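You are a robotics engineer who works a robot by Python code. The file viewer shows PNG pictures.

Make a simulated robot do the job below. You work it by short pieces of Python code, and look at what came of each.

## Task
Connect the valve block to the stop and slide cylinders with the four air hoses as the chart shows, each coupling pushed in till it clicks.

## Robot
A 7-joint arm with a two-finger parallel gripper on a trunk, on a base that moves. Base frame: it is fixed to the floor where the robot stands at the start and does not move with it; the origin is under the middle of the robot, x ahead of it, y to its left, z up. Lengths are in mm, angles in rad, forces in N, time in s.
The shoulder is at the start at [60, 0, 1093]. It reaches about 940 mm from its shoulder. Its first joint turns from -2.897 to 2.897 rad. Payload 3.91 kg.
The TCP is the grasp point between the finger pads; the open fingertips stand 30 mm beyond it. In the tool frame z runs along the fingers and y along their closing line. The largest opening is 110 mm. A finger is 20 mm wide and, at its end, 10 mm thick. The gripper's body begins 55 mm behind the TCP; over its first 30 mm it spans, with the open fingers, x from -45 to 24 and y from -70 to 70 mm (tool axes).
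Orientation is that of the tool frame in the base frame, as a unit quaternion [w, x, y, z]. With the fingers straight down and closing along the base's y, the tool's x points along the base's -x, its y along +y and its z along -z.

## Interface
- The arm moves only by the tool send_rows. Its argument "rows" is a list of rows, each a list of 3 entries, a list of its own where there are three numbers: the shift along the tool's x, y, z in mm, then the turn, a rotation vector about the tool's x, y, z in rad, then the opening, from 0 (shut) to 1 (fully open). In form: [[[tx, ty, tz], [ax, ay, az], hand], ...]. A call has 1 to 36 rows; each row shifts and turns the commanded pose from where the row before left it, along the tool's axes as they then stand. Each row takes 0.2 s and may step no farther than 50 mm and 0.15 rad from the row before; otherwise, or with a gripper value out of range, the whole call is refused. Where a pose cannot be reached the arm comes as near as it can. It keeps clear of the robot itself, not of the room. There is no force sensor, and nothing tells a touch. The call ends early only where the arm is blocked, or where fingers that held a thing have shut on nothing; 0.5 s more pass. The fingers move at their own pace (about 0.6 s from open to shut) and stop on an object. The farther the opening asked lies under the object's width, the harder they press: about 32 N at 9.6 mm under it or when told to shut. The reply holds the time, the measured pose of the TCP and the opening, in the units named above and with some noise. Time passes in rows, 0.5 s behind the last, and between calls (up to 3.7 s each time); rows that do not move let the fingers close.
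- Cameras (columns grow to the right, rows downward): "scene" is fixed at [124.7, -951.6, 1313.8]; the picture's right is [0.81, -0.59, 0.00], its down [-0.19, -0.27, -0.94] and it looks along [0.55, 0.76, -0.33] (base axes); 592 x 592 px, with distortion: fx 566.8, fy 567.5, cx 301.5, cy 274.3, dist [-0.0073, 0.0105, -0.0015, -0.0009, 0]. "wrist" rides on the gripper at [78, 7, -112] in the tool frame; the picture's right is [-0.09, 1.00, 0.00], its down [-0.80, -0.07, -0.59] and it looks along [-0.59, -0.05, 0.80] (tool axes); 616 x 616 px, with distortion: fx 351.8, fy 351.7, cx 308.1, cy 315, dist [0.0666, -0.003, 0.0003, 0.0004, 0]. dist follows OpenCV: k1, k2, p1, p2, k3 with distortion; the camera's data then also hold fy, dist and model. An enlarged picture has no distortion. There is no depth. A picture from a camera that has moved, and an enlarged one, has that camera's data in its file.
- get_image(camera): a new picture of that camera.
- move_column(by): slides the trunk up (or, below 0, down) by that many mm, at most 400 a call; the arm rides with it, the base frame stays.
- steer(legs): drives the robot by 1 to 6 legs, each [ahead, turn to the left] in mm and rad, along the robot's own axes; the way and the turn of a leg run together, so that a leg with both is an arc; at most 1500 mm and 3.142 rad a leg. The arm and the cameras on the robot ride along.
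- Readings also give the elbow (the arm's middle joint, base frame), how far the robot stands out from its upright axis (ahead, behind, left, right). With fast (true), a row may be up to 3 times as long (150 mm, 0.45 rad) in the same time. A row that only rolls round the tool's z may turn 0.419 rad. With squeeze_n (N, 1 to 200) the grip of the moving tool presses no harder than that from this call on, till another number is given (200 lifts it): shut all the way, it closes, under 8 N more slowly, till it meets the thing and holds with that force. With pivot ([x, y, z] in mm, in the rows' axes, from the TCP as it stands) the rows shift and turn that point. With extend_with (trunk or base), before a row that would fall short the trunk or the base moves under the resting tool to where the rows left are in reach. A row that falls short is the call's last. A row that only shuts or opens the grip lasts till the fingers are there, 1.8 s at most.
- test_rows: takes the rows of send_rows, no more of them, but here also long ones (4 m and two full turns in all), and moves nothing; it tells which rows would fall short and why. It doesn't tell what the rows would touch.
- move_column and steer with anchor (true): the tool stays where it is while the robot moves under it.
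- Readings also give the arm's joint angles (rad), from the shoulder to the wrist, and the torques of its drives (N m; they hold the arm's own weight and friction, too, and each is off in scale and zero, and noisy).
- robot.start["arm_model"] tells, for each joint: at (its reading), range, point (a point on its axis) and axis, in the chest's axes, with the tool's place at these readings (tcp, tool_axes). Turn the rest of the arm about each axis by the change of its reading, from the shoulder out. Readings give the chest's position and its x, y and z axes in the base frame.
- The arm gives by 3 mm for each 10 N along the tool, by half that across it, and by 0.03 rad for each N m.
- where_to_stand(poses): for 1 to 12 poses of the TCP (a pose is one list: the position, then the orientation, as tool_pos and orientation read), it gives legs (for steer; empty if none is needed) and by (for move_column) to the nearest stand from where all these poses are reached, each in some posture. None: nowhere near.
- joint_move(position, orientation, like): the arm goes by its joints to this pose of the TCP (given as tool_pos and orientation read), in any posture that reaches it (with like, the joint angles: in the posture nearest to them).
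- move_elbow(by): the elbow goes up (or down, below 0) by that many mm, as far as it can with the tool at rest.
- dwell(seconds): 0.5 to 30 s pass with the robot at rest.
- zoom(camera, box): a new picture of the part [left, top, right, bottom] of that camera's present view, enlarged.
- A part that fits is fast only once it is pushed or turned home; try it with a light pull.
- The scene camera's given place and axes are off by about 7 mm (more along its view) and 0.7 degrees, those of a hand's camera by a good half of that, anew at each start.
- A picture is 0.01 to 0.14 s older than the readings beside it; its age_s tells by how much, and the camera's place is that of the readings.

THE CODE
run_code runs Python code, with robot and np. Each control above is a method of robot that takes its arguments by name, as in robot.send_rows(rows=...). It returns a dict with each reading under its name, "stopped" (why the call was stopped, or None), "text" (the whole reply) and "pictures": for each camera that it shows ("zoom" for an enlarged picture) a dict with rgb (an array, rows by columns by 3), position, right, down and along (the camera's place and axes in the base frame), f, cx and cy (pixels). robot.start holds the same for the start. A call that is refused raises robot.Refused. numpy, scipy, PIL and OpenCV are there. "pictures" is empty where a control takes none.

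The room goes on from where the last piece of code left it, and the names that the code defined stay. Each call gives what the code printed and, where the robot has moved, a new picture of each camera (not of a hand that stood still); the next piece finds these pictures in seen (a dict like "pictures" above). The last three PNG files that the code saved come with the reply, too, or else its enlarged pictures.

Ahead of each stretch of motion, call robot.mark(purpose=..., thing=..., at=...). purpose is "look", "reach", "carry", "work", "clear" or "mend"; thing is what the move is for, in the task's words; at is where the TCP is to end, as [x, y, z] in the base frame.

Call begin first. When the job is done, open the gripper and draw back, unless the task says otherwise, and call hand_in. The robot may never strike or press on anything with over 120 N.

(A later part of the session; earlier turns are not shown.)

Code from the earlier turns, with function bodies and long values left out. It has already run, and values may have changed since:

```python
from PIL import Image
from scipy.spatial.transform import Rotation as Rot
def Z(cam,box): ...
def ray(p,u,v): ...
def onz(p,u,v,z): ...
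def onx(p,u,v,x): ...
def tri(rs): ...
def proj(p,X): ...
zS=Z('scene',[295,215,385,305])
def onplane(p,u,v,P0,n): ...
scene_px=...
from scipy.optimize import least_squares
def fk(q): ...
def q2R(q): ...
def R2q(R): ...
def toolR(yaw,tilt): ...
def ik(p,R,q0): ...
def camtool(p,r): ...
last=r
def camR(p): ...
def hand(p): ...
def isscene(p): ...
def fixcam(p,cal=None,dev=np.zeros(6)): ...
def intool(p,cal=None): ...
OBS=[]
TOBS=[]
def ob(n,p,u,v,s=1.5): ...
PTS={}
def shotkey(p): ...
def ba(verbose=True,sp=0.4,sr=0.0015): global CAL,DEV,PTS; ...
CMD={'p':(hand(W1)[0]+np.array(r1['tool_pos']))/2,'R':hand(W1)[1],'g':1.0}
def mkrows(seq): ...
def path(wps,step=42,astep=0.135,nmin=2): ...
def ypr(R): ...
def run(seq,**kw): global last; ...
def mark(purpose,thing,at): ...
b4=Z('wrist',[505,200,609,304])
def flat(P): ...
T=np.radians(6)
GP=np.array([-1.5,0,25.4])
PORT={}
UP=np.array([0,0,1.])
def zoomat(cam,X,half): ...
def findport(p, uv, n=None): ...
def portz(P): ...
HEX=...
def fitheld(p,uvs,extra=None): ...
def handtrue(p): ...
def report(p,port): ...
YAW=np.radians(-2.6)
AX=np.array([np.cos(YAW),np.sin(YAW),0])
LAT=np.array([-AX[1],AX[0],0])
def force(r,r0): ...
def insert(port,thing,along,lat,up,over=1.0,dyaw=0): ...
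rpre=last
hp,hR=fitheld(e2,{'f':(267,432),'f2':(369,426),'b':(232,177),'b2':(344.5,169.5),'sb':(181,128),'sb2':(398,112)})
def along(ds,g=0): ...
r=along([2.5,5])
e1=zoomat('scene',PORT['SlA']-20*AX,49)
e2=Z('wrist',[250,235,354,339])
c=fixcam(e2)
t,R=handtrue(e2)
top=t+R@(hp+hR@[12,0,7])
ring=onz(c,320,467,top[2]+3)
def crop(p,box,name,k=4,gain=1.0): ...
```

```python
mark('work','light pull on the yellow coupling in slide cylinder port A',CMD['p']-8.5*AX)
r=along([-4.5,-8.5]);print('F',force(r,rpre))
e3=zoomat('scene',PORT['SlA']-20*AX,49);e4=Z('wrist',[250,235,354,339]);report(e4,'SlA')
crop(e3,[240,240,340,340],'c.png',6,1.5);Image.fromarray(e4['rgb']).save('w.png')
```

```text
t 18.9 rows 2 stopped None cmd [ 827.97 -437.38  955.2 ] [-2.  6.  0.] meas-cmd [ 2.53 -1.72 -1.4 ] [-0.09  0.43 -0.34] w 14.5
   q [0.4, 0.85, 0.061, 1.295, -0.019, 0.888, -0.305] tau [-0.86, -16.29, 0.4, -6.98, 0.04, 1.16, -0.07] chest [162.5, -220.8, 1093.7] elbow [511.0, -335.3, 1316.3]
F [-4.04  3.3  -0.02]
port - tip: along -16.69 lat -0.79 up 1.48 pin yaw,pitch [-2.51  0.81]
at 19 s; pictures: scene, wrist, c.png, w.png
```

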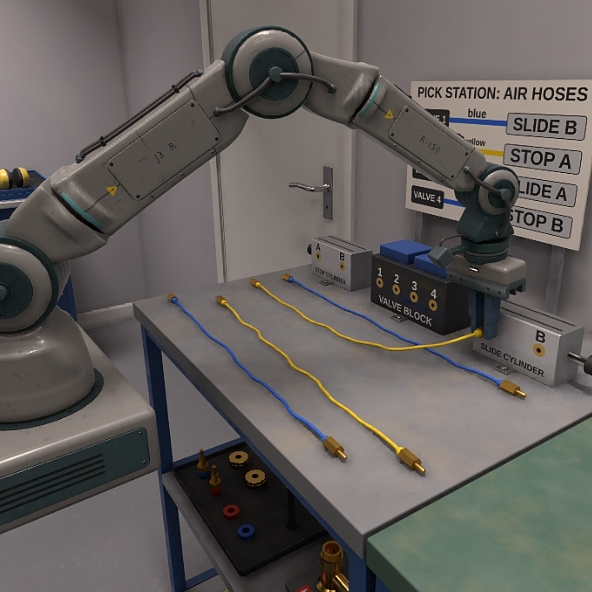

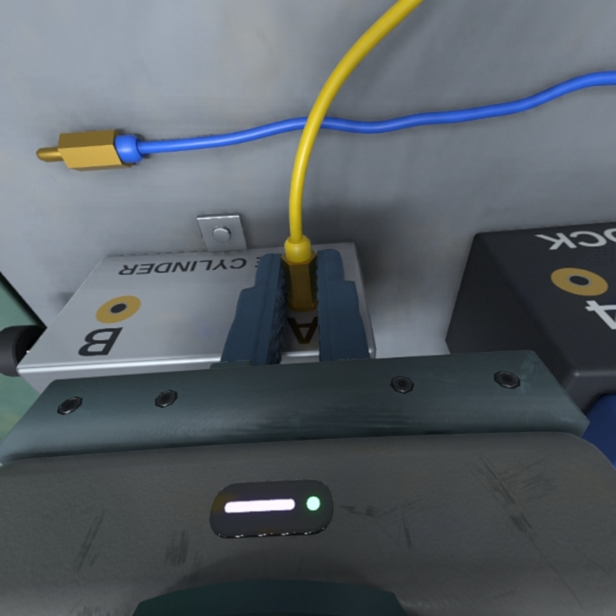

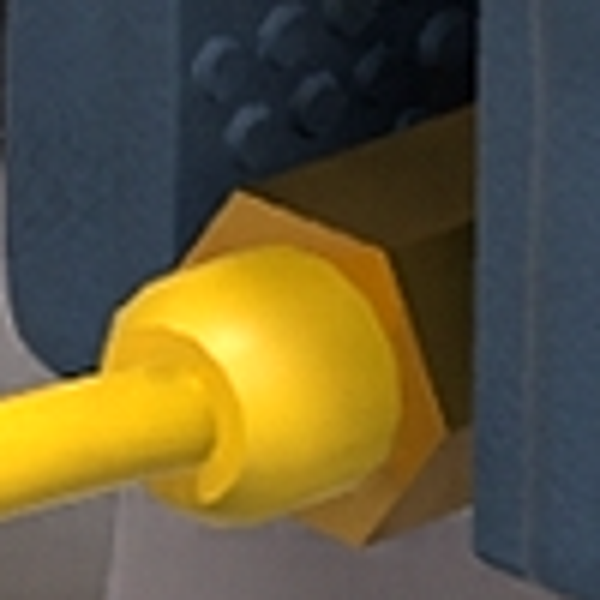

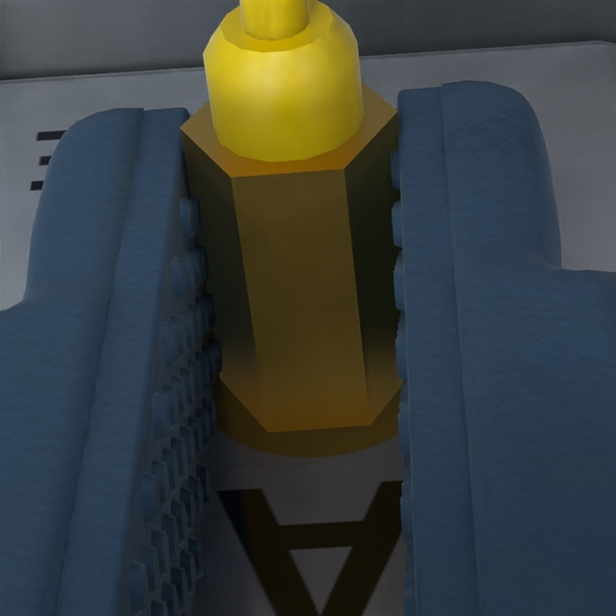

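```python
g1=Z('scene',[222,235,320,333])
crop(g1,[140,250,240,330],'c.png',6,1.5)
Image.fromarray(g1['rgb']).save('w.png')
```

```text
at 19 s; pictures: c.png, w.png
```

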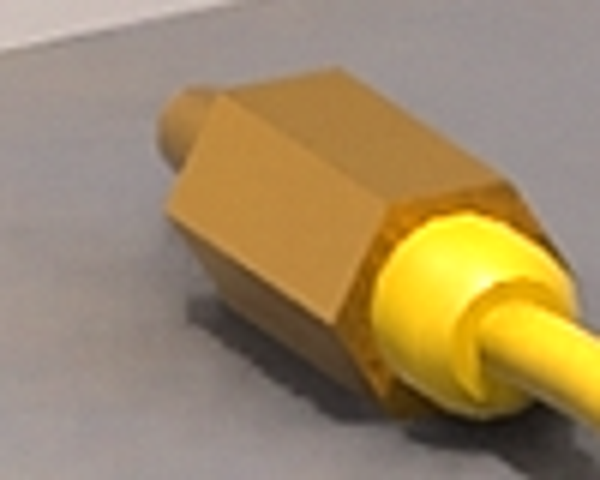

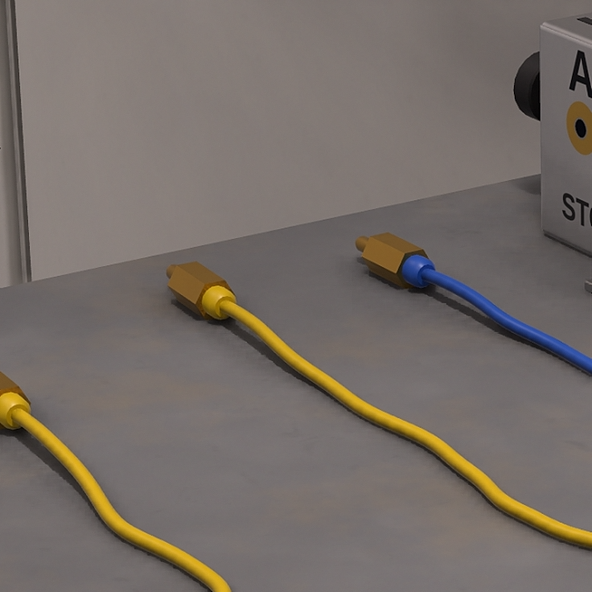

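```python
def fitfree(views,x0,zs=0.4):
    def f(x):
        R=Rot.from_euler('ZYX',x[3:]).as_matrix()
        res=[(proj(fixcam(p),x[:3]+R@HEX[k])-uv)/s for p,uvs,s in views for k,uv in uvs.items()]
        return np.r_[np.ravel(res),(x[2]-886.1)/zs,x[4]/0.01,x[5]/0.02]
    s=least_squares(f,np.r_[x0[0],x0[1],886.1,np.radians(x0[2]),0,0]);print('free',s.x[:3],np.degrees(s.x[3:]),'res',np.abs(s.fun[:-3]).max().round(1))
    return s.x[:3],s.x[3]
def uncrop(d,o,k=6): return {n:(np.array(v)+.5)/k-.5+o for n,v in d.items()}
c,yw=fitfree([(g1,uncrop({'f2':(222,92),'f':(337,66),'b2':(387,207),'b':(507,180),'sb2':(332,323),'sf2':(166,208)},[140,250]),0.5)],[720,70,88],0.05)
def leave_and_reach(thing0,thing1,c,yw,back=2.5,hover=28,mid=None):
    p0=CMD['p']+back*AX;R0=CMD['R']
    mark('clear',thing0,p0+[0,0,30]-5*AX)
    run([(p0,R0,0.26),(p0,R0,0.26),(p0+[0,0,10]-1*AX,R0,0.26),(p0+[0,0,30]-5*AX,R0,0.26)])
    Rg=toolR(yw,T);pg=c-Rg@GP+[0,0.8,hover]
    mark('reach',thing1,pg)
    p1=CMD['p']
    m=p1+(pg-p1)*0.3;m[2]=1005;m[0]=min(m[0],p1[0]-40)
    m2=p1+(pg-p1)*0.9;m2[2]=pg[2]+35;m2[0]=min(m2[0],pg[0]+10)
    return run(path([(m,toolR(YAW+(yw-YAW)*0.3,T),0.28),(m2,toolR(YAW+(yw-YAW)*0.95,T),0.3),(pg,Rg,0.3)]))
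r=leave_and_reach('yellow coupling in slide cylinder port A','other coupling of the yellow air hose',c,yw)
def wz(X,half=52):
    p=fixcam(robot.get_image(camera='wrist')['pictures']['wrist']);u,v=proj(p,X);u=np.clip(u,half,616-half);v=np.clip(v,half,616-half)
    return Z('wrist',[u-half,v-half,u+half,v+half])
h1=wz(c);h2=wz(PORT['StA']);h3=zoomat('scene',PORT['SlA']-20*AX,49)
print(hand(h1)[0]-CMD['p'],ypr(hand(h1)[1]))
```

```text
free [723.16  74.35 886.1 ] [83.87  0.01 -0.23] res 1.3
t 20.1 rows 4 stopped None cmd [ 825.48 -437.26  985.2 ] [-2.  6.  0.] meas-cmd [-0.18 -1.94 -0.8 ] [-0.18 -0.03 -0.  ] w 28.5
   q [0.401, 0.805, 0.063, 1.286, -0.016, 0.951, -0.305] tau [0.31, -16.91, 0.3, -8.89, 0.12, -0.14, -0.05] chest [160.2, -220.4, 1093.9] elbow [495.9, -331.5, 1329.3]
t 23.6 rows 15 stopped None cmd [722.71  71.03 939.2 ] [83.87  6.    0.  ] meas-cmd [-0.01 -1.93 -1.9 ] [-0.04 -0.15 -0.01] w 31.4
   q [-0.192, 0.784, 0.436, 1.571, -0.309, 0.798, -0.738] tau [-0.45, -15.16, 2.74, -8.01, 0.0, -0.04, -0.06] chest [160.4, -220.3, 1093.9] elbow [504.1, -144.0, 1335.9]
[ 1.06 -1.13 -2.3 ] [83.92  5.94 -0.03]
at 24 s; pictures: scene, wrist, 070_zoom.png, 072_zoom.png, 073_zoom.png
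```

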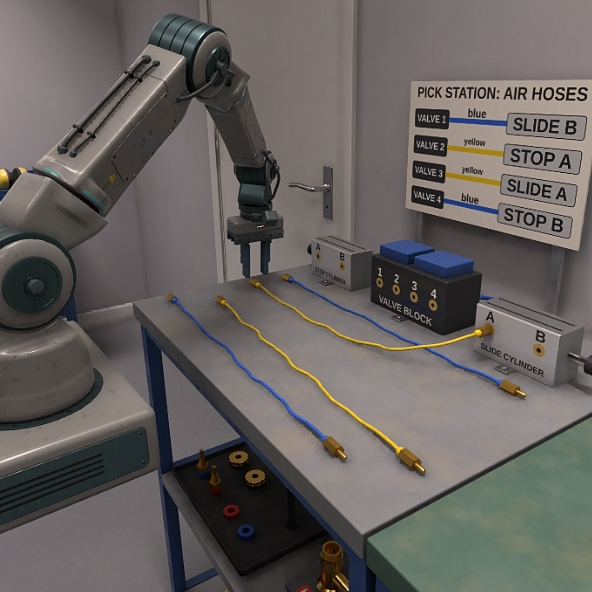

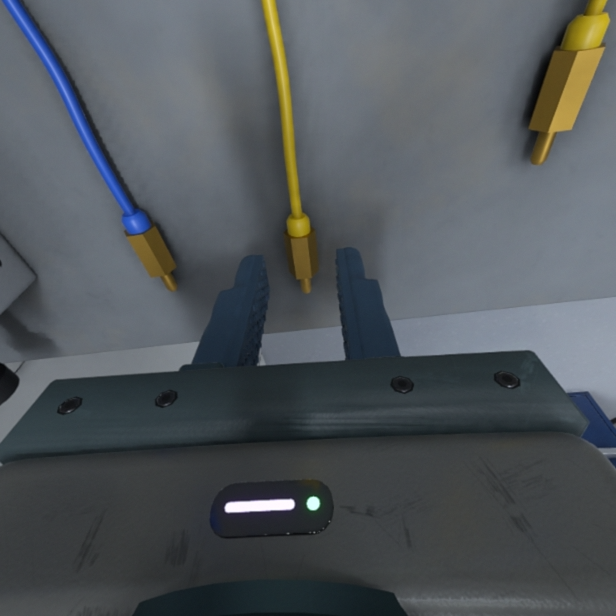

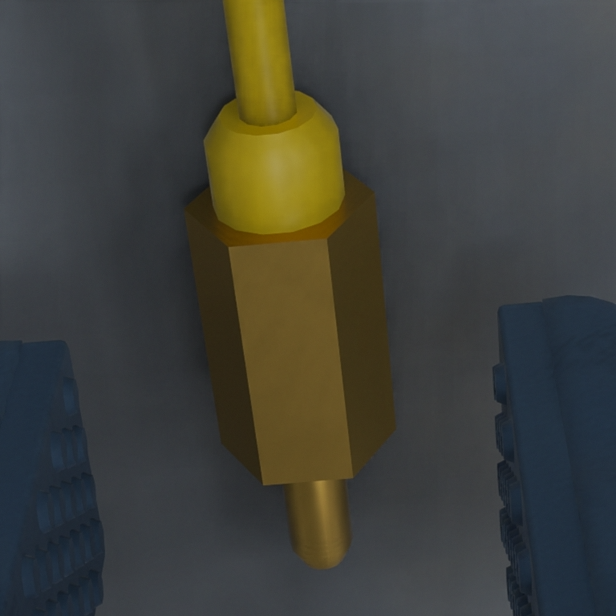

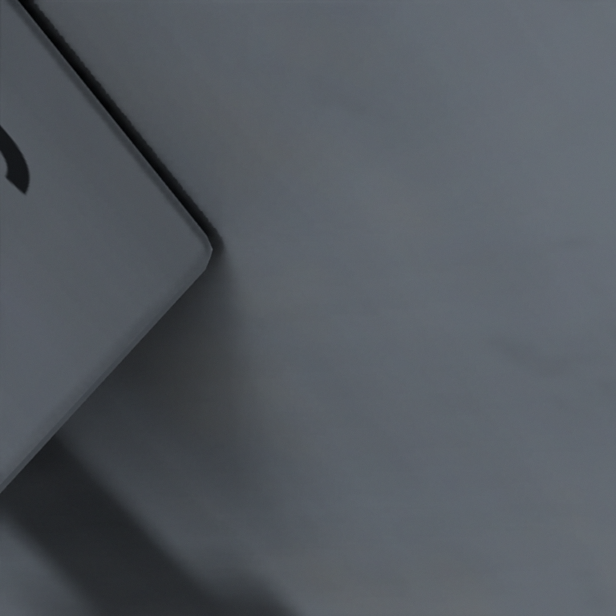

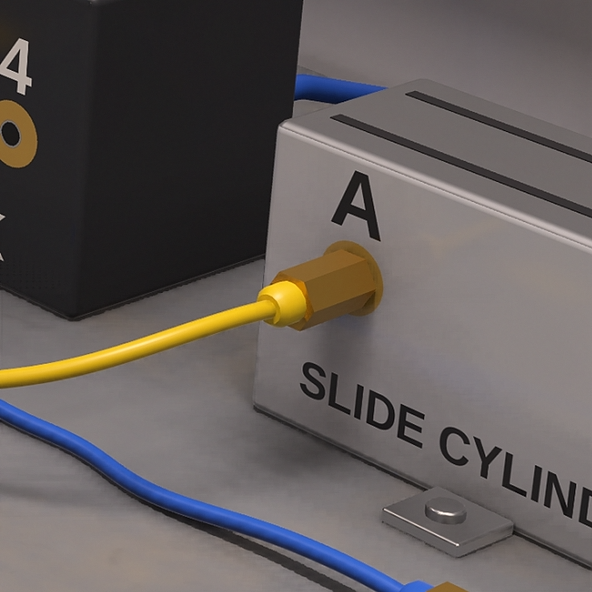

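```python
uvh={'f':(263,485),'f2':(353,478.5),'b':(228.5,247),'b2':(326.5,238.5),'sb':(185,210),'sb2':(376,194),'sf':(221,441),'sf2':(397,427)}
uvg=uncrop({'f2':(222,92),'f':(337,66),'b2':(387,207),'b':(507,180),'sb2':(332,323),'sf2':(166,208)},[140,250])
fitfree([(h1,uvh,1)],[720,70,88],10)
fitfree([(h1,uvh,1),(g1,uvg,1)],[720,70,88],10)
c,yw=fitfree([(h1,uvh,1)],[720,70,88],0.1)
h4=Z('wrist',[100,198,204,302]);h5=Z('wrist',[490,20,616,146]);h6=Z('scene',[205,225,303,323])
t,R=hand(h1);print([proj(fixcam(h6),t+R@P) for P in [[10,15.7,30],[10,-15.7,30],[-10,-15.7,30]]])
```

```text
free [725.17  77.24 883.79] [84.18  0.    0.45] res 1.5
free [725.02  76.65 884.75] [84.15  0.33  0.43] res 2.0
free [724.85  75.83 886.01] [84.13  0.82  0.48] res 2.4
[array([277.51, 314.34]), array([357.25, 299.08]), array([333.24, 278.52])]
at 24 s; pictures: 075_zoom.png, 076_zoom.png, 077_zoom.png
```

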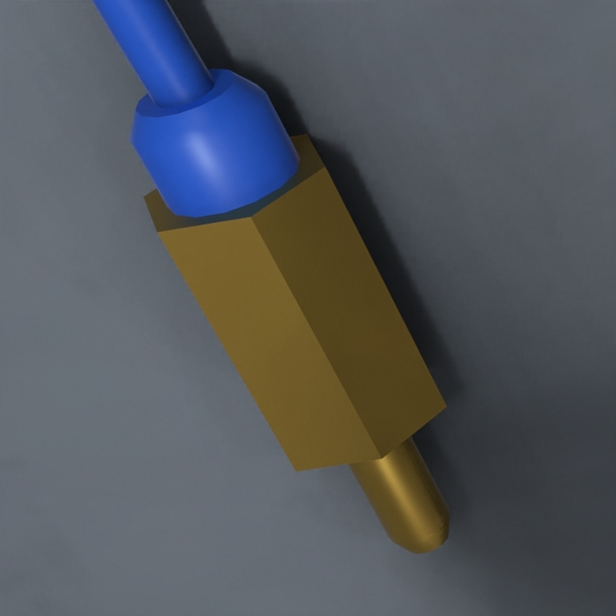

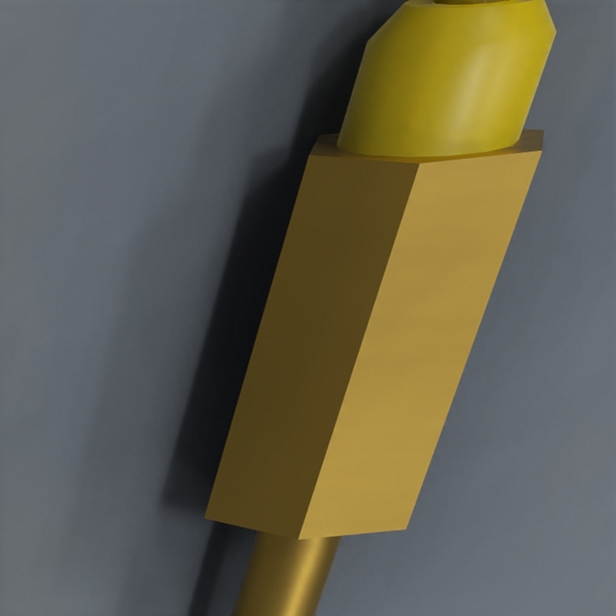

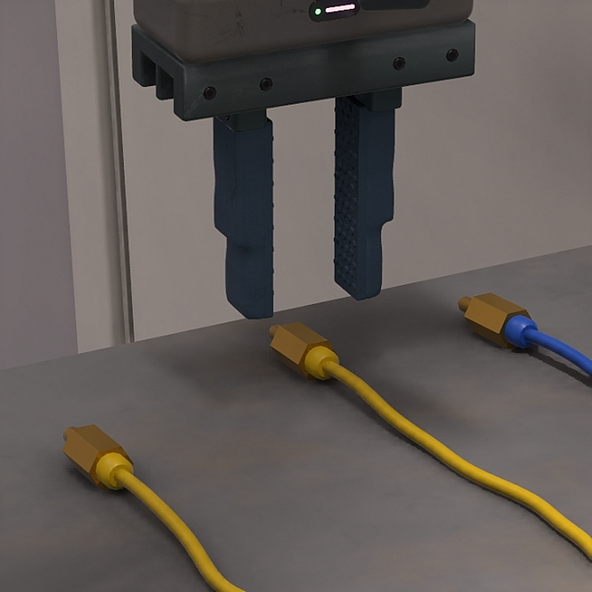

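```python
for tb in TOBS: tb[0][1]+=np.sign(tb[0][1])*0.65
for P,p,u,v in [([10,16.3,30],h6,273,317),([10,-16.3,30],h6,357,301),([-10,-16.3,30],h6,334,281),([10,-16.3,30],h1,66,340),([10,16.3,30],h1,497,305)]:
    TOBS.append((np.array(P,float),p,h1,u,v,2))
for k in ['f','f2','b','b2']: ob('Y2f_'+k,h1,*uvh[k]);ob('Y2f_'+k,g1,*uvg[k],0.7)
uvB2f={'f':(297,471),'f2':(382,458),'b':(158,232),'b2':(251,215),'sb2':(326,167),'sf2':(447,405)}
uvY1f={'f':(299,539),'f2':(407,529),'b':(419,163),'b2':(542,150),'sb':(310,154),'sf':(205,517)}
for k,uv in zip(['f2','f','b2','b'],[(371,237),(390,232.5),(404,254),(423,249.5)]): ob('B2f_'+k,h4,*uvB2f[k]);ob('B2f_'+k,g1,*uv,1.5)
for k,uv in zip(['f2','f','b2','b'],[(73,429),(95,424.5),(98,451),(120,446)]): ob('Y1f_'+k,h5,*uvY1f[k]);ob('Y1f_'+k,h6,*uv,1.5)
ba(True,sp=0.7,sr=0.002)
for n in ['B2n','Y2n','Y2f','B2f','Y1f']: print(n,[round(np.linalg.norm(PTS[n+'_'+a]-PTS[n+'_'+b]),2) for a,b in [('f','b'),('f2','b2'),('f','f2'),('b','b2')]])
fitfree([(h1,uvh,1)],[720,70,88],10);fitfree([(h4,uvB2f,1)],[800,50,88],10);fitfree([(h5,uvY1f,1)],[620,30,88],10)
hp,hR=fitheld(e2,{'f':(267,432),'f2':(369,426),'b':(232,177),'b2':(344.5,169.5),'sb':(181,128),'sb2':(398,112)})
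```

```text
cost 43.218742369962385 n 152
scene [ 9.08 13.94 -7.43 12.04  8.83  7.49] +- [1.04 0.89 0.96 0.68 1.03 1.08]
wrist [ 3.1   3.27 -3.34  3.66  2.38  1.77] +- [0.25 0.26 0.26 1.37 1.54 1.19]
  dev [-0.02  0.33 -0.25  0.33  0.33  1.38]
  dev [ 0.11 -0.17 -0.06 -0.06  0.68  0.26]
  dev [-0.45  0.22  0.2   0.04 -0.17 -1.04]
  dev [ 0.93 -0.52 -0.06 -0.04 -0.13 -0.06]
  dev [-0.03 -0.21  0.31  0.46 -0.3   0.33]
  dev [-0.67  0.15 -0.04  0.14  0.77 -1.97]
  B1f_b [537.12  89.71 893.06] +- [0.87 1.07 0.59]
  B1f_f [539.26 113.94 893.08] +- [0.9  1.12 0.59]
  B1f_f2 [547.19 113.8  892.92] +- [0.91 1.13 0.59]
  B1n_b [ 493.88 -472.04  892.88] +- [0.47 0.49 0.49]
  B1n_b2 [ 501.86 -472.67  893.19] +- [0.48 0.49 0.49]
  B1n_f [ 491.93 -496.04  893.21] +- [0.48 0.49 0.49]
  B1n_f2 [ 500.03 -496.68  893.2 ] +- [0.48 0.49 0.49]
  B2f_b [802.79  47.87 892.98] +- [0.73 0.7  0.59]
  B2f_b2 [794.7   47.93 893.01] +- [0.71 0.7  0.59]
  B2f_f [803.5   71.92 892.89] +- [0.75 0.76 0.6 ]
  B2f_f2 [795.53  72.1  892.89] +- [0.73 0.75 0.6 ]
  B2n_b [ 780.55 -515.28  893.06] +- [0.44 0.45 0.48]
  B2n_b2 [ 788.59 -515.66  892.99] +- [0.45 0.45 0.48]
  B2n_f [ 779.78 -538.99  893.36] +- [0.45 0.47 0.48]
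  B2n_f2 [ 787.89 -539.39  893.18] +- [0.46 0.47 0.48]
  SlA [ 846.09 -440.05  929.29] +- [0.57 0.42 0.48]
  SlB [ 841.65 -529.96  929.33] +- [0.52 0.48 0.46]
  V4 [ 852.02 -317.01  929.4 ] +- [0.79 0.71 0.57]
  Y1f_b [618.11  15.99 893.04] +- [0.62 0.63 0.52]
  Y1f_b2 [610.1   16.85 893.05] +- [0.63 0.64 0.52]
  Y1f_f [620.63  39.84 893.13] +- [0.63 0.65 0.53]
  Y1f_f2 [612.66  40.7  893.17] +- [0.64 0.66 0.52]
  Y1n_b2 [ 558.95 -544.35  893.03] +- [0.47 0.47 0.46]
  Y1n_f [ 547.89 -567.34  892.85] +- [0.47 0.48 0.47]
  Y1n_f2 [ 556.01 -568.04  893.01] +- [0.48 0.49 0.47]
  Y2f_b [727.16  63.67 893.16] +- [0.62 0.68 0.51]
  Y2f_b2 [719.24  64.57 892.99] +- [0.61 0.67 0.5 ]
  Y2f_f [729.63  87.52 893.21] +- [0.63 0.72 0.52]
  Y2f_f2 [721.73  88.43 893.1 ] +- [0.63 0.72 0.51]
  Y2n_b [ 699.96 -490.94  892.9 ] +- [0.4  0.42 0.47]
  Y2n_b2 [ 708.04 -491.3   893.01] +- [0.4  0.41 0.44]
  Y2n_f [ 699.04 -514.86  893.1 ] +- [0.4  0.44 0.46]
  Y2n_f2 [ 706.97 -515.2   893.1 ] +- [0.4  0.42 0.44]
  cornerL [477.59 154.14 875.52] +- [2.39 3.   2.95]
  cornerR [ 438.87 -604.46  876.89] +- [1.13 0.93 1.95]
  big Y2n_b2 (277, 156, 1) [-2.7   1.23]
  big [-10.    55.65  30.  ] (132, 349, 3) [-0.31  2.18]
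B2n [np.float64(23.72), np.float64(23.75), np.float64(8.13), np.float64(8.05)]
Y2n [np.float64(23.93), np.float64(23.92), np.float64(7.94), np.float64(8.09)]
Y2f [np.float64(23.98), np.float64(23.99), np.float64(7.95), np.float64(7.97)]
B2f [np.float64(24.06), np.float64(24.18), np.float64(7.97), np.float64(8.09)]
Y1f [np.float64(23.99), np.float64(23.99), np.float64(8.01), np.float64(8.05)]
free [724.96  76.43 884.94] [84.15  0.    0.44] res 1.5
free [800.15  60.34 884.85] [88.84 -0.51 -0.05] res 1.1
free [615.59  28.14 885.63] [83.85 -0.3   0.68] res 1.1
held [-1.09 -0.08 25.54] [-0.13 -0.67 -0.58] res 0.8
at 24 s; pictures: none, as the robot has not moved
```

```python
HS=8.0;HH=HS*np.sqrt(3)/2
HEX={'f':[12,-HS/2,HH],'f2':[12,HS/2,HH],'b':[-12,-HS/2,HH],'b2':[-12,HS/2,HH],'sb':[-12,-HS,0],'sb2':[-12,HS,0],'sf':[12,-HS,0],'sf2':[12,HS,0],'lb':[-12,-HS/2,-HH],'lb2':[-12,HS/2,-HH]}
def updports():
    for k in PORT:
        PORT[k]=PTS[k] if k in PTS else onz(fixcam(scene_px[k][0]),*scene_px[k][1:],PTS['SlB'][2])
        print(k,PORT[k],round(PORT[k]@AX,2),round(PORT[k]@LAT,2))
scene_px['StB']=(zS,308,337.7);OBS[:]=[o for o in OBS if o[0]!='StB'];ob('StB',zS,308,337.7,1)
updports()
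def offset(p): return 0.7*handtrue(p)[0]+0.3*np.array(last['tool_pos'])-CMD['p']
def grasp(thing,c,yw,off):
    Rg=toolR(yw,T);pg=np.array(c)-Rg@GP-off
    mark('reach',thing,pg)
    seq=path([(pg,Rg,0.28)],step=16)
    return run(seq+[(pg,Rg,0.28),(pg,Rg,0)])
r=grasp('other coupling of the yellow air hose',[724.4,76.0,886.1],np.radians(84.1),offset(h1))
i1=Z('wrist',[250,235,354,339])
assert 13<r['gripper_width']<16.5
def prepose(port,off): return PORT[port]-37*AX-toolR(YAW,T)@GP-off
Ri=toolR(YAW+np.radians(0.5),T)
pp=prepose('V3',np.array([0.3,-1.3,-1.6]));p0=CMD['p']
mark('carry','yellow air hose coupling to valve port 3',pp)
r=run(path([(p0+[5,-6,30],toolR(np.radians(76),T),0),([765,10,968],toolR(np.radians(45),T),0),([780,-110,972],toolR(np.radians(12),T),0),(pp-22*AX+[0,12,4],Ri,0),(pp,Ri,0)],step=36))
def portviews(port):
    global rpre
    rpre=last
    a=zoomat('scene',PORT[port]-20*AX,49);b=Z('wrist',[235,230,375,370]);print(hand(b)[0]-CMD['p'],ypr(hand(b)[1]));return a,b
j1,j2=portviews('V3')
```

```text
StA [868.83  38.78 929.33] 866.18 78.16
StB [864.43 -50.94 929.33] 865.85 -11.68
V1 [ 858.83 -173.5   929.33] 865.82 -134.36
V2 [ 856.21 -221.67  929.33] 865.38 -182.6
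V3 [ 854.36 -269.05  929.33] 865.68 -230.02
V4 [ 852.02 -317.01  929.4 ] 865.52 -278.04
SlA [ 846.09 -440.05  929.29] 865.18 -401.22
SlB [ 841.65 -529.96  929.33] 864.82 -491.24
t 24.9 rows 4 stopped None cmd [723.54  73.09 913.25] [84.1  6.   0. ] meas-cmd [ 1.86 -0.19 -1.85] [-0.27 -0.24  0.07] w 14.5
   q [-0.206, 0.826, 0.419, 1.574, -0.325, 0.752, -0.728] tau [0.44, -16.04, 3.22, -7.53, 0.1, -0.13, -0.05] chest [160.4, -220.3, 1093.9] elbow [511.9, -140.5, 1324.2]
t 28.6 rows 16 stopped None cmd [ 812.95 -265.88  956.03] [-2.1  6.   0. ] meas-cmd [ 1.35 -1.92 -0.43] [-0.2   0.08 -0.11] w 14.5
   q [0.105, 0.723, 0.021, 1.543, -0.014, 0.771, -0.031] tau [-0.2, -15.97, -0.56, -8.47, -0.06, -0.13, 0.05] chest [160.4, -220.3, 1093.9] elbow [501.9, -247.0, 1354.9]
[ 1.09 -1.56 -1.45] [-2.32  5.94  0.07]
at 29 s; pictures: scene, wrist, 079_zoom.png, 081_zoom.png, 082_zoom.png
```

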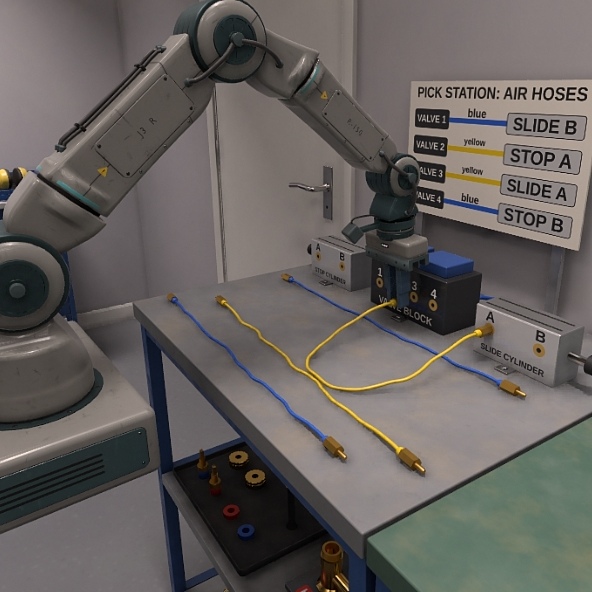

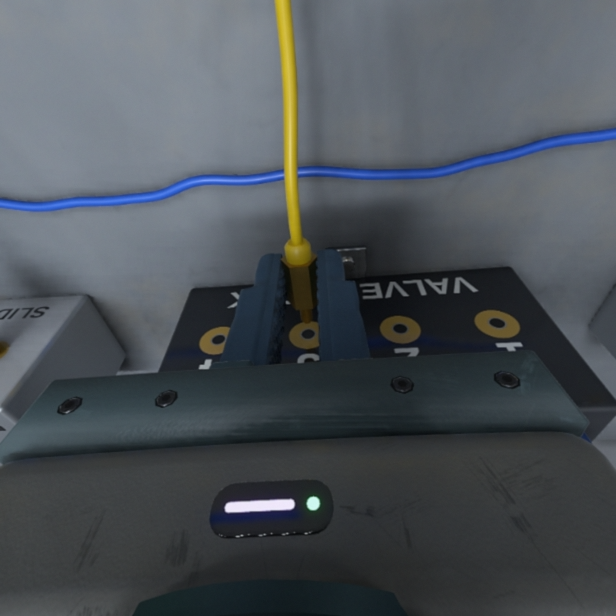

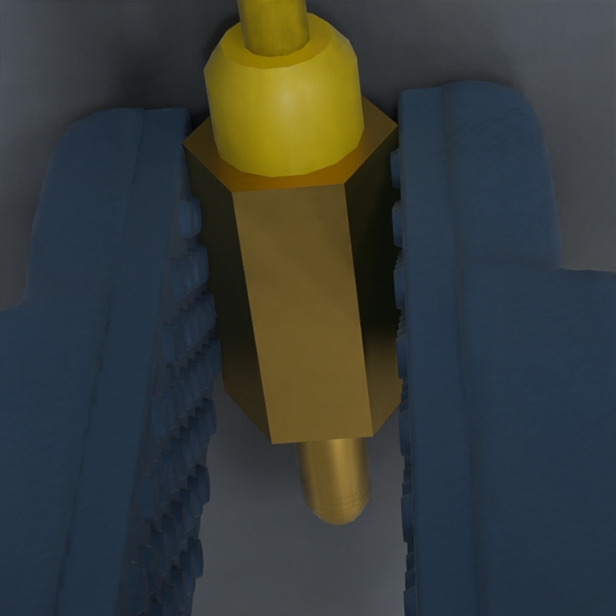

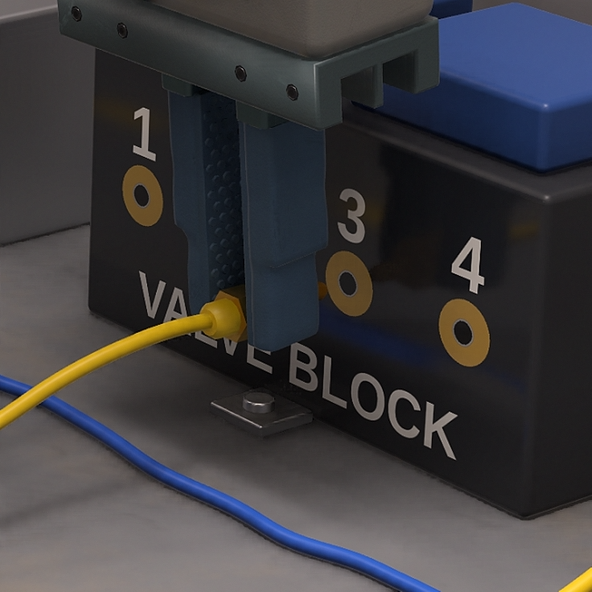

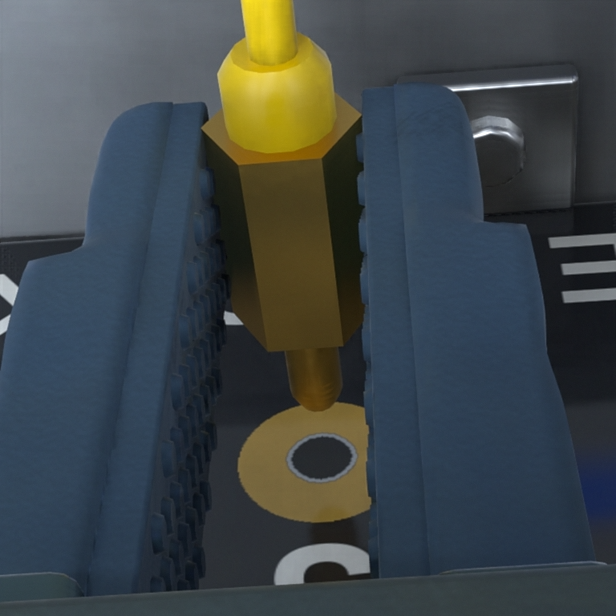

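```python
def addport(k,p=None,uv=None,s=1.2):
    if p is None: p=wz(PORT[k])
    pr=proj(fixcam(p),PORT[k]);c,ax,n=findport(p,pr if uv is None else uv);print(k,'pred',pr,'found',c,ax,n)
    ob(k,p,*(c if uv is None else uv),s)
addport('V3',j2,(321.5,458));addport('V2');addport('V1')
ba(False,sp=0.7,sr=0.002);updports();print(DEV[shotkey(j2)]*[1,1,1,1e3,1e3,1e3])
hp,hR=fitheld(j2,{'f':(267,351),'f2':(343,346),'b':(239.5,165),'b2':(322.5,158.5),'sb':(202,129),'sb2':(361,115)})
e=report(j2,'V3')
def scenecheck(a,b,o):
    t,R=handtrue(b);crop(a,[o[0],o[1],o[0]+100,o[1]+100],'c.png',6,1.5)
    print({k:(proj(fixcam(a),t+R@(hp+hR@HEX[k]))-o+.5)*6-.5 for k in['b','b2','sb','lb']})
scenecheck(j1,j2,[180,270])
```

```text
V3 pred [324.49 456.18] found [321.33 457.52] [49.7 70.2] 72
V2 pred [308.33 305.03] found [310.94 311.73] [67.  99.1] 72
V1 pred [313.86 308.35] found [313.39 313.7 ] [ 62.7 109.3] 72
cost 43.525965553108065 n 158
scene [ 9.03 13.96 -7.46 12.07  8.73  7.41] +- [1.03 0.89 0.96 0.67 1.   1.05]
wrist [ 3.11  3.29 -3.34  3.72  2.33  1.77] +- [0.25 0.25 0.26 1.36 1.53 1.18]
  big Y2n_b2 (277, 156, 1) [-2.7   1.23]
  big [-10.    55.65  30.  ] (132, 349, 3) [-0.32  2.18]
StA [868.96  38.82 929.37] 866.3 78.2
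StB [864.55 -50.92 929.37] 865.97 -11.65
V1 [ 858.98 -173.47  929.38] 865.96 -134.33
V2 [ 856.64 -221.37  929.33] 865.81 -182.29
V3 [ 854.13 -269.32  929.44] 865.47 -230.3
V4 [ 852.07 -317.04  929.45] 865.57 -278.06
SlA [ 846.14 -440.08  929.34] 865.23 -401.24
SlB [ 841.68 -529.99  929.37] 864.86 -491.26
[-0.2   0.08 -0.19 -0.17  0.11  0.23]
held [-2.14 -0.05 25.42] [-0.56 -0.11 -0.08] res 0.7
port - tip: along 9.58 lat -0.22 up 0.09 pin yaw,pitch [-2.39  0.04]
{'b': array([349.06, 177.27]), 'b2': array([238.82, 129.76]), 'sb': array([399.86, 333.64]), 'lb': array([339.66, 440.72])}
at 29 s; pictures: c.png
```

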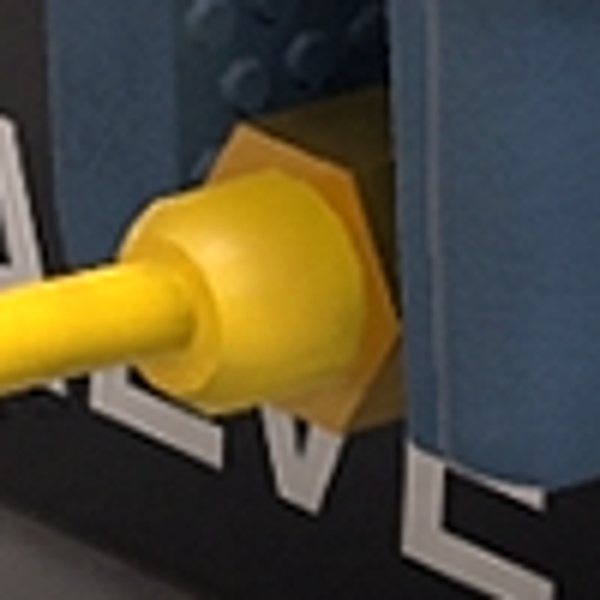

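```python
def insert(port,thing,al,lat,up,over=8.0,dyaw=0):
    R1=Rot.from_rotvec([0,0,np.radians(dyaw)]).as_matrix()@CMD['R']
    tipt=GP+toolR(0,T).T@[26,0,0]
    p=CMD['p']+CMD['R']@tipt-R1@tipt+lat*LAT+up*UP
    ds=[al*0.4,al-2,al+2,al+7,al+12,al+16,al+12+over,al+14+over]
    mark('work',thing,p+ds[-1]*AX)
    r=run([(p+d*AX,R1,0) for d in ds]);print('F',force(r,rpre));return r
def gapview(port,name):
    w=Z('wrist',[250,235,354,339]);report(w,port);crop(w,[0,0,616,616],name,1,1.6);return w
r=insert('V3','yellow air hose coupling into valve port 3',9.9,-0.2,-0.2)
k1=gapview('V3','w1.png')
```

```text
t 30.6 rows 8 stopped None cmd [ 844.81 -267.53  955.83] [-2.1  6.   0. ] meas-cmd [-6.01 -1.37 -2.23] [-0.19 -0.84  0.1 ] w 14.5
   q [0.101, 0.796, 0.019, 1.403, -0.014, 0.857, -0.03] tau [0.09, -17.62, 0.56, -16.2, 0.18, -3.07, -0.1] chest [159.9, -220.6, 1092.7] elbow [516.4, -247.7, 1333.4]
F [18.23 -0.96 -1.53]
port - tip: along -14.36 lat 1.33 up -0.08 pin yaw,pitch [-2.37 -0.74]
at 31 s; pictures: scene, wrist, w1.png
```

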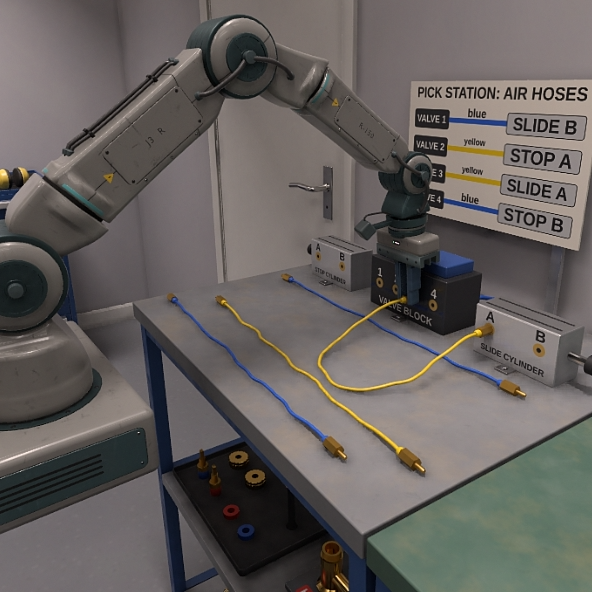

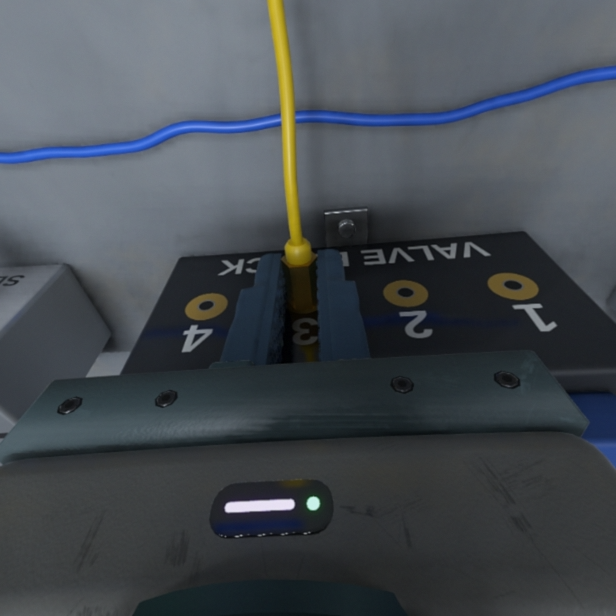

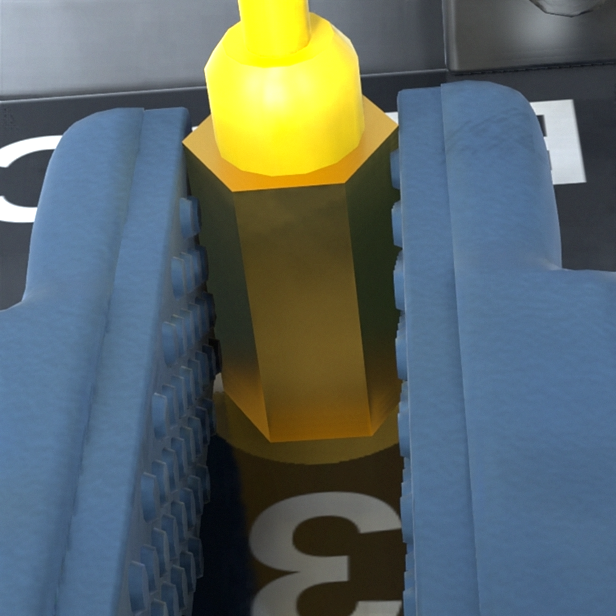

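```python
def pull(port,thing,d=11):
    mark('work','light pull on the '+thing,CMD['p']-d*AX)
    r=along([-d*0.6,-d]);print('F',force(r,rpre));return gapview(port,'w2.png')
k2=pull('V3','yellow coupling in valve port 3')
g2=Z('scene',[222,235,320,333]);Image.fromarray(g2['rgb']).save('s.png')
```

```text
t 31.3 rows 2 stopped None cmd [ 833.82 -267.03  955.83] [-2.1  6.   0. ] meas-cmd [ 2.98 -2.67 -2.13] [-0.2   0.42  0.01] w 14.5
   q [0.103, 0.773, 0.021, 1.445, -0.014, 0.812, -0.03] tau [0.24, -17.14, -0.01, -6.21, 0.1, 1.23, -0.09] chest [163.1, -220.3, 1092.6] elbow [514.8, -248.4, 1335.1]
F [-7.94  0.77  3.81]
port - tip: along -15.53 lat 0.88 up 0.15 pin yaw,pitch [-2.39  0.6 ]
at 31 s; pictures: scene, wrist, w2.png, s.png
```

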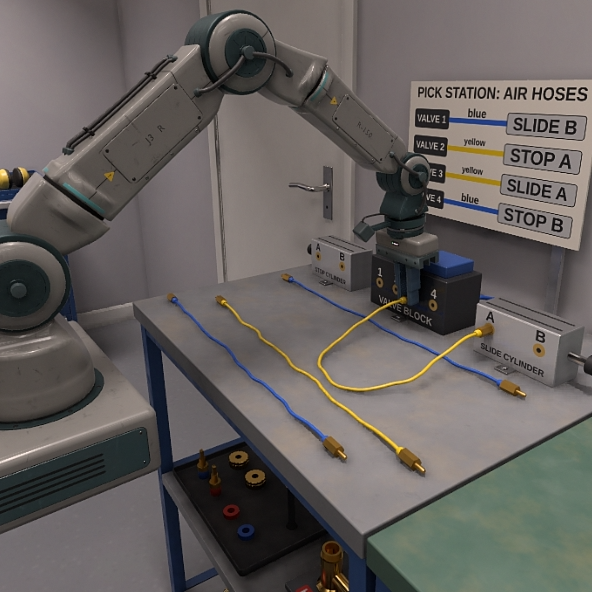

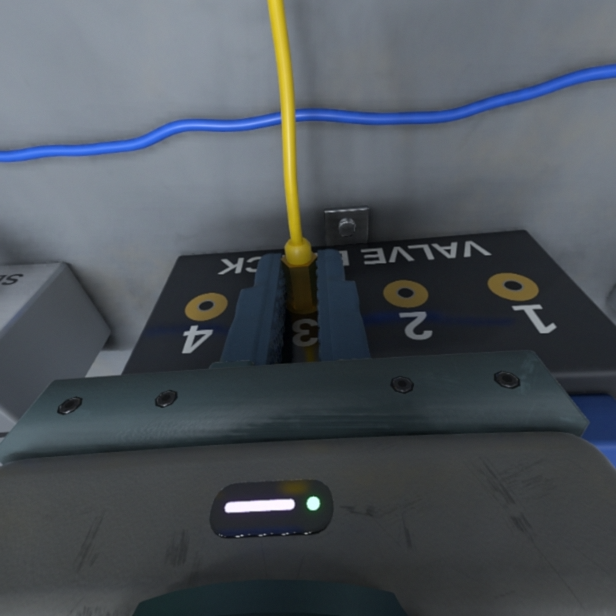

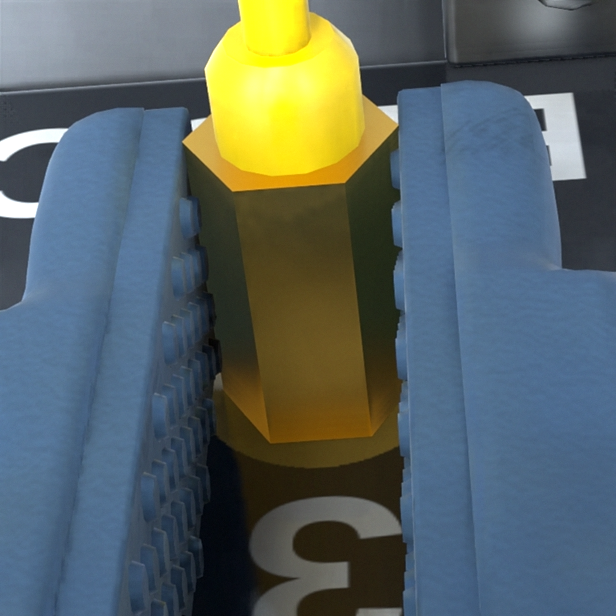

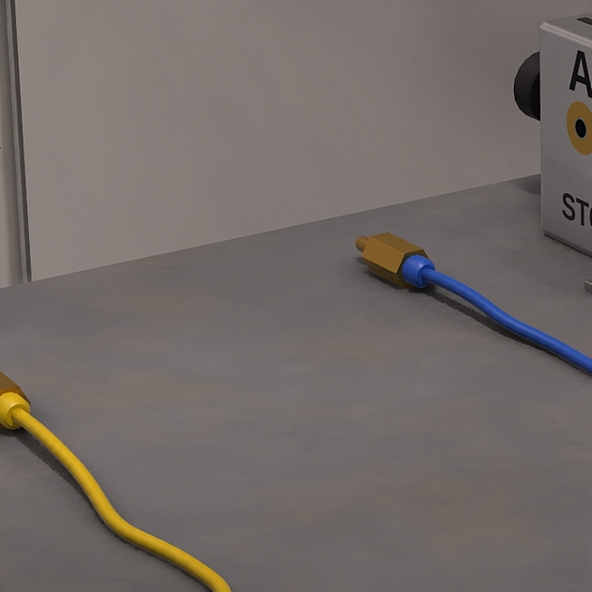

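```python
def leave(thing0,back=3.0):
    p0=CMD['p']+back*AX;R0=CMD['R']
    mark('clear',thing0,p0+[0,0,30]-6*AX)
    return run([(p0,R0,0.25),(p0,R0,0.25),(p0+[0,0,10]-1*AX,R0,0.25),(p0+[0,0,30]-6*AX,R0,0.25)])
def reach(thing1,c,yw,off,hover=0):
    Rg=toolR(yw,T);pg=np.array(c)-Rg@GP-off+[0,0,hover]
    mark('reach',thing1,pg);p1=CMD['p']
    m=p1+(pg-p1)*0.3;m[2]=1005;m[0]=min(m[0],p1[0]-45)
    m2=p1+(pg-p1)*0.9;m2[2]=975;m2[0]=min(m2[0],pg[0]+10)
    if pg[0]>770: m2[0]=pg[0]-3
    w=[(m,toolR(YAW+(yw-YAW)*0.3,T),0.28),(m2,toolR(YAW+(yw-YAW)*0.95,T),0.28)]
    if hover>0: return run(path(w+[(pg,Rg,0.28)]))
    return run(path(w+[(pg+[0,0,25],Rg,0.28),(pg+[0,0,5],Rg,0.28)])+[(pg,Rg,0.28)])
def centre(n): return np.mean([PTS[n+'_'+k] for k in['f','f2','b','b2']],0)-[0,0,HH]
def yawof(n):
    d=PTS[n+'_f']+PTS[n+'_f2']-PTS[n+'_b']-PTS[n+'_b2'];return np.arctan2(d[1],d[0])
leave('yellow coupling in valve port 3')
r=reach('blue air hose coupling',centre('B2f'),yawof('B2f'),np.array([1.0,-1.3,-2.1]))
l1=Z('wrist',[250,225,354,329]);print(hand(l1)[0]-CMD['p']);l2=zoomat('scene',centre('B2f'),49);l3=zoomat('scene',PORT['V3']-20*AX,49)
```

```text
t 32.6 rows 4 stopped None cmd [ 830.83 -266.9   985.83] [-2.1  6.   0. ] meas-cmd [ 0.57 -0.5  -1.83] [-0.2  -0.15 -0.11] w 27.3
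   q [0.099, 0.723, 0.019, 1.443, -0.016, 0.874, -0.028] tau [0.17, -16.58, -0.29, -8.75, 0.05, -0.07, 0.02] chest [161.8, -220.1, 1093.3] elbow [497.7, -243.2, 1353.5]
t 36.5 rows 16 stopped None cmd [798.09  57.1  913.27] [88.17  6.    0.  ] meas-cmd [ 2.41 -2.   -2.27] [ 0.04  0.   -0.07] w 30.6
   q [-0.173, 0.963, 0.412, 1.279, -0.305, 0.916, -0.935] tau [-0.07, -17.87, 3.16, -8.53, 0.14, -0.01, 0.04] chest [161.4, -219.9, 1093.3] elbow [547.6, -146.9, 1280.9]
[ 3.13 -0.6  -2.29]
at 36 s; pictures: scene, wrist, 097_zoom.png, 098_zoom.png, 099_zoom.png
```

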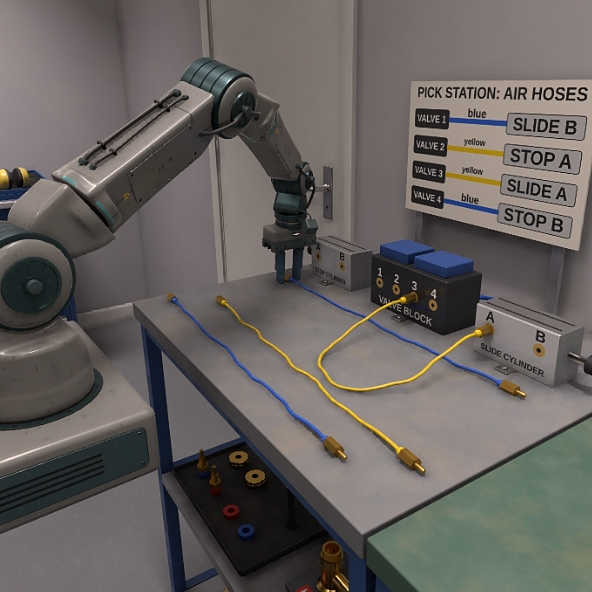

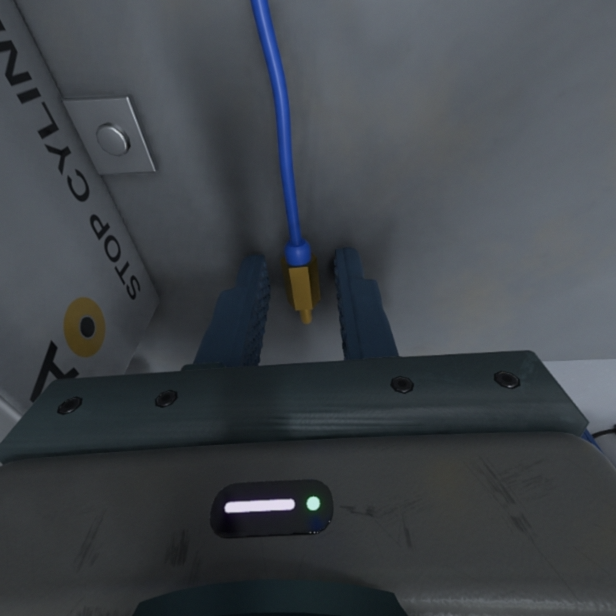

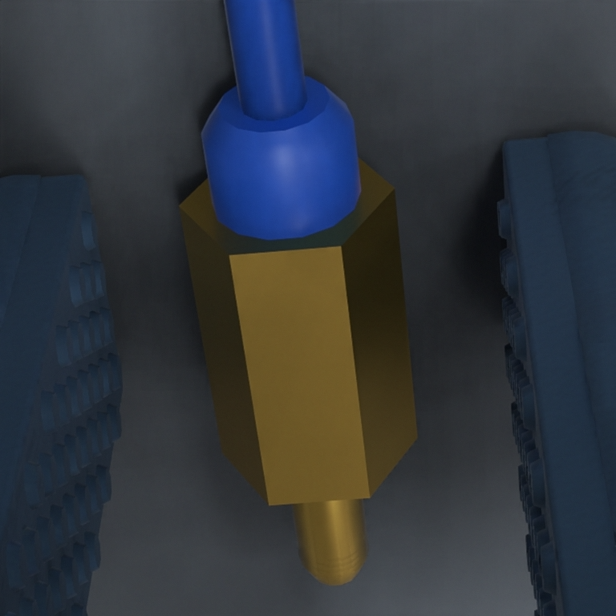

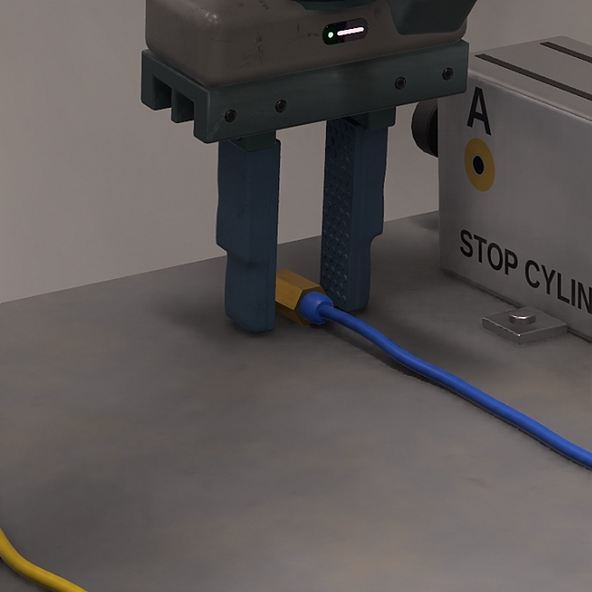

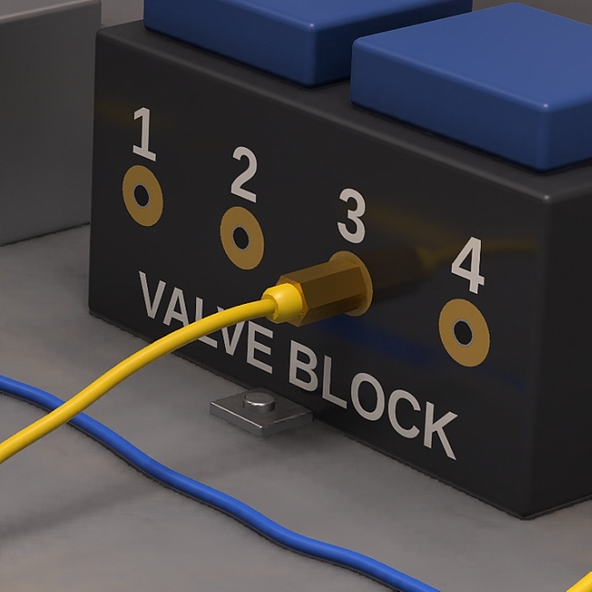

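```python
for k,uv in {'f':(269,505),'f2':(370,498),'b':(230,254.5),'b2':(341,246)}.items(): ob('B2f_'+k,l1,*uv)
addport('StA')
r=run([(CMD['p'],CMD['R'],0)]);assert 13<r['gripper_width']<16.5
pp=prepose('V1',np.array([1.0,-1.3,-1.6]));p0=CMD['p']
mark('carry','blue air hose coupling to valve port 1',pp)
r=run(path([(p0+[-8,-8,30],toolR(np.radians(80),T),0),([765,-15,966],toolR(np.radians(42),T),0),([758,-110,966],toolR(np.radians(8),T),0),(pp-24*AX+[0,8,3],Ri,0),(pp,Ri,0)],step=36))
j1,j2=portviews('V1')
```

```text
StA pred [305.39 306.84] found [281.71 325.41] [ 94.8 147.7] 60
t 37.0 rows 1 stopped None cmd [798.09  57.1  913.27] [88.17  6.    0.  ] meas-cmd [ 2.41 -1.8  -2.27] [ 0.05 -0.    0.09] w 14.5
   q [-0.175, 0.965, 0.412, 1.278, -0.305, 0.916, -0.935] tau [0.12, -17.39, 3.24, -8.25, 0.14, -0.09, 0.01] chest [161.4, -220.0, 1093.3] elbow [547.6, -146.9, 1280.9]
t 40.5 rows 15 stopped None cmd [ 816.87 -170.31  956.08] [-2.1  6.   0. ] meas-cmd [ 0.33 -1.39 -0.58] [-0.21  0.08 -0.22] w 14.5
   q [-0.091, 0.731, -0.016, 1.525, -0.009, 0.782, 0.133] tau [-0.16, -16.09, -0.83, -8.49, -0.1, -0.14, 0.05] chest [161.4, -219.9, 1093.3] elbow [499.2, -193.6, 1352.6]
[ 0.51 -2.98 -2.17] [-2.18  6.01 -0.13]
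at 41 s; pictures: scene, wrist, 102_zoom.png, 105_zoom.png, 106_zoom.png
```

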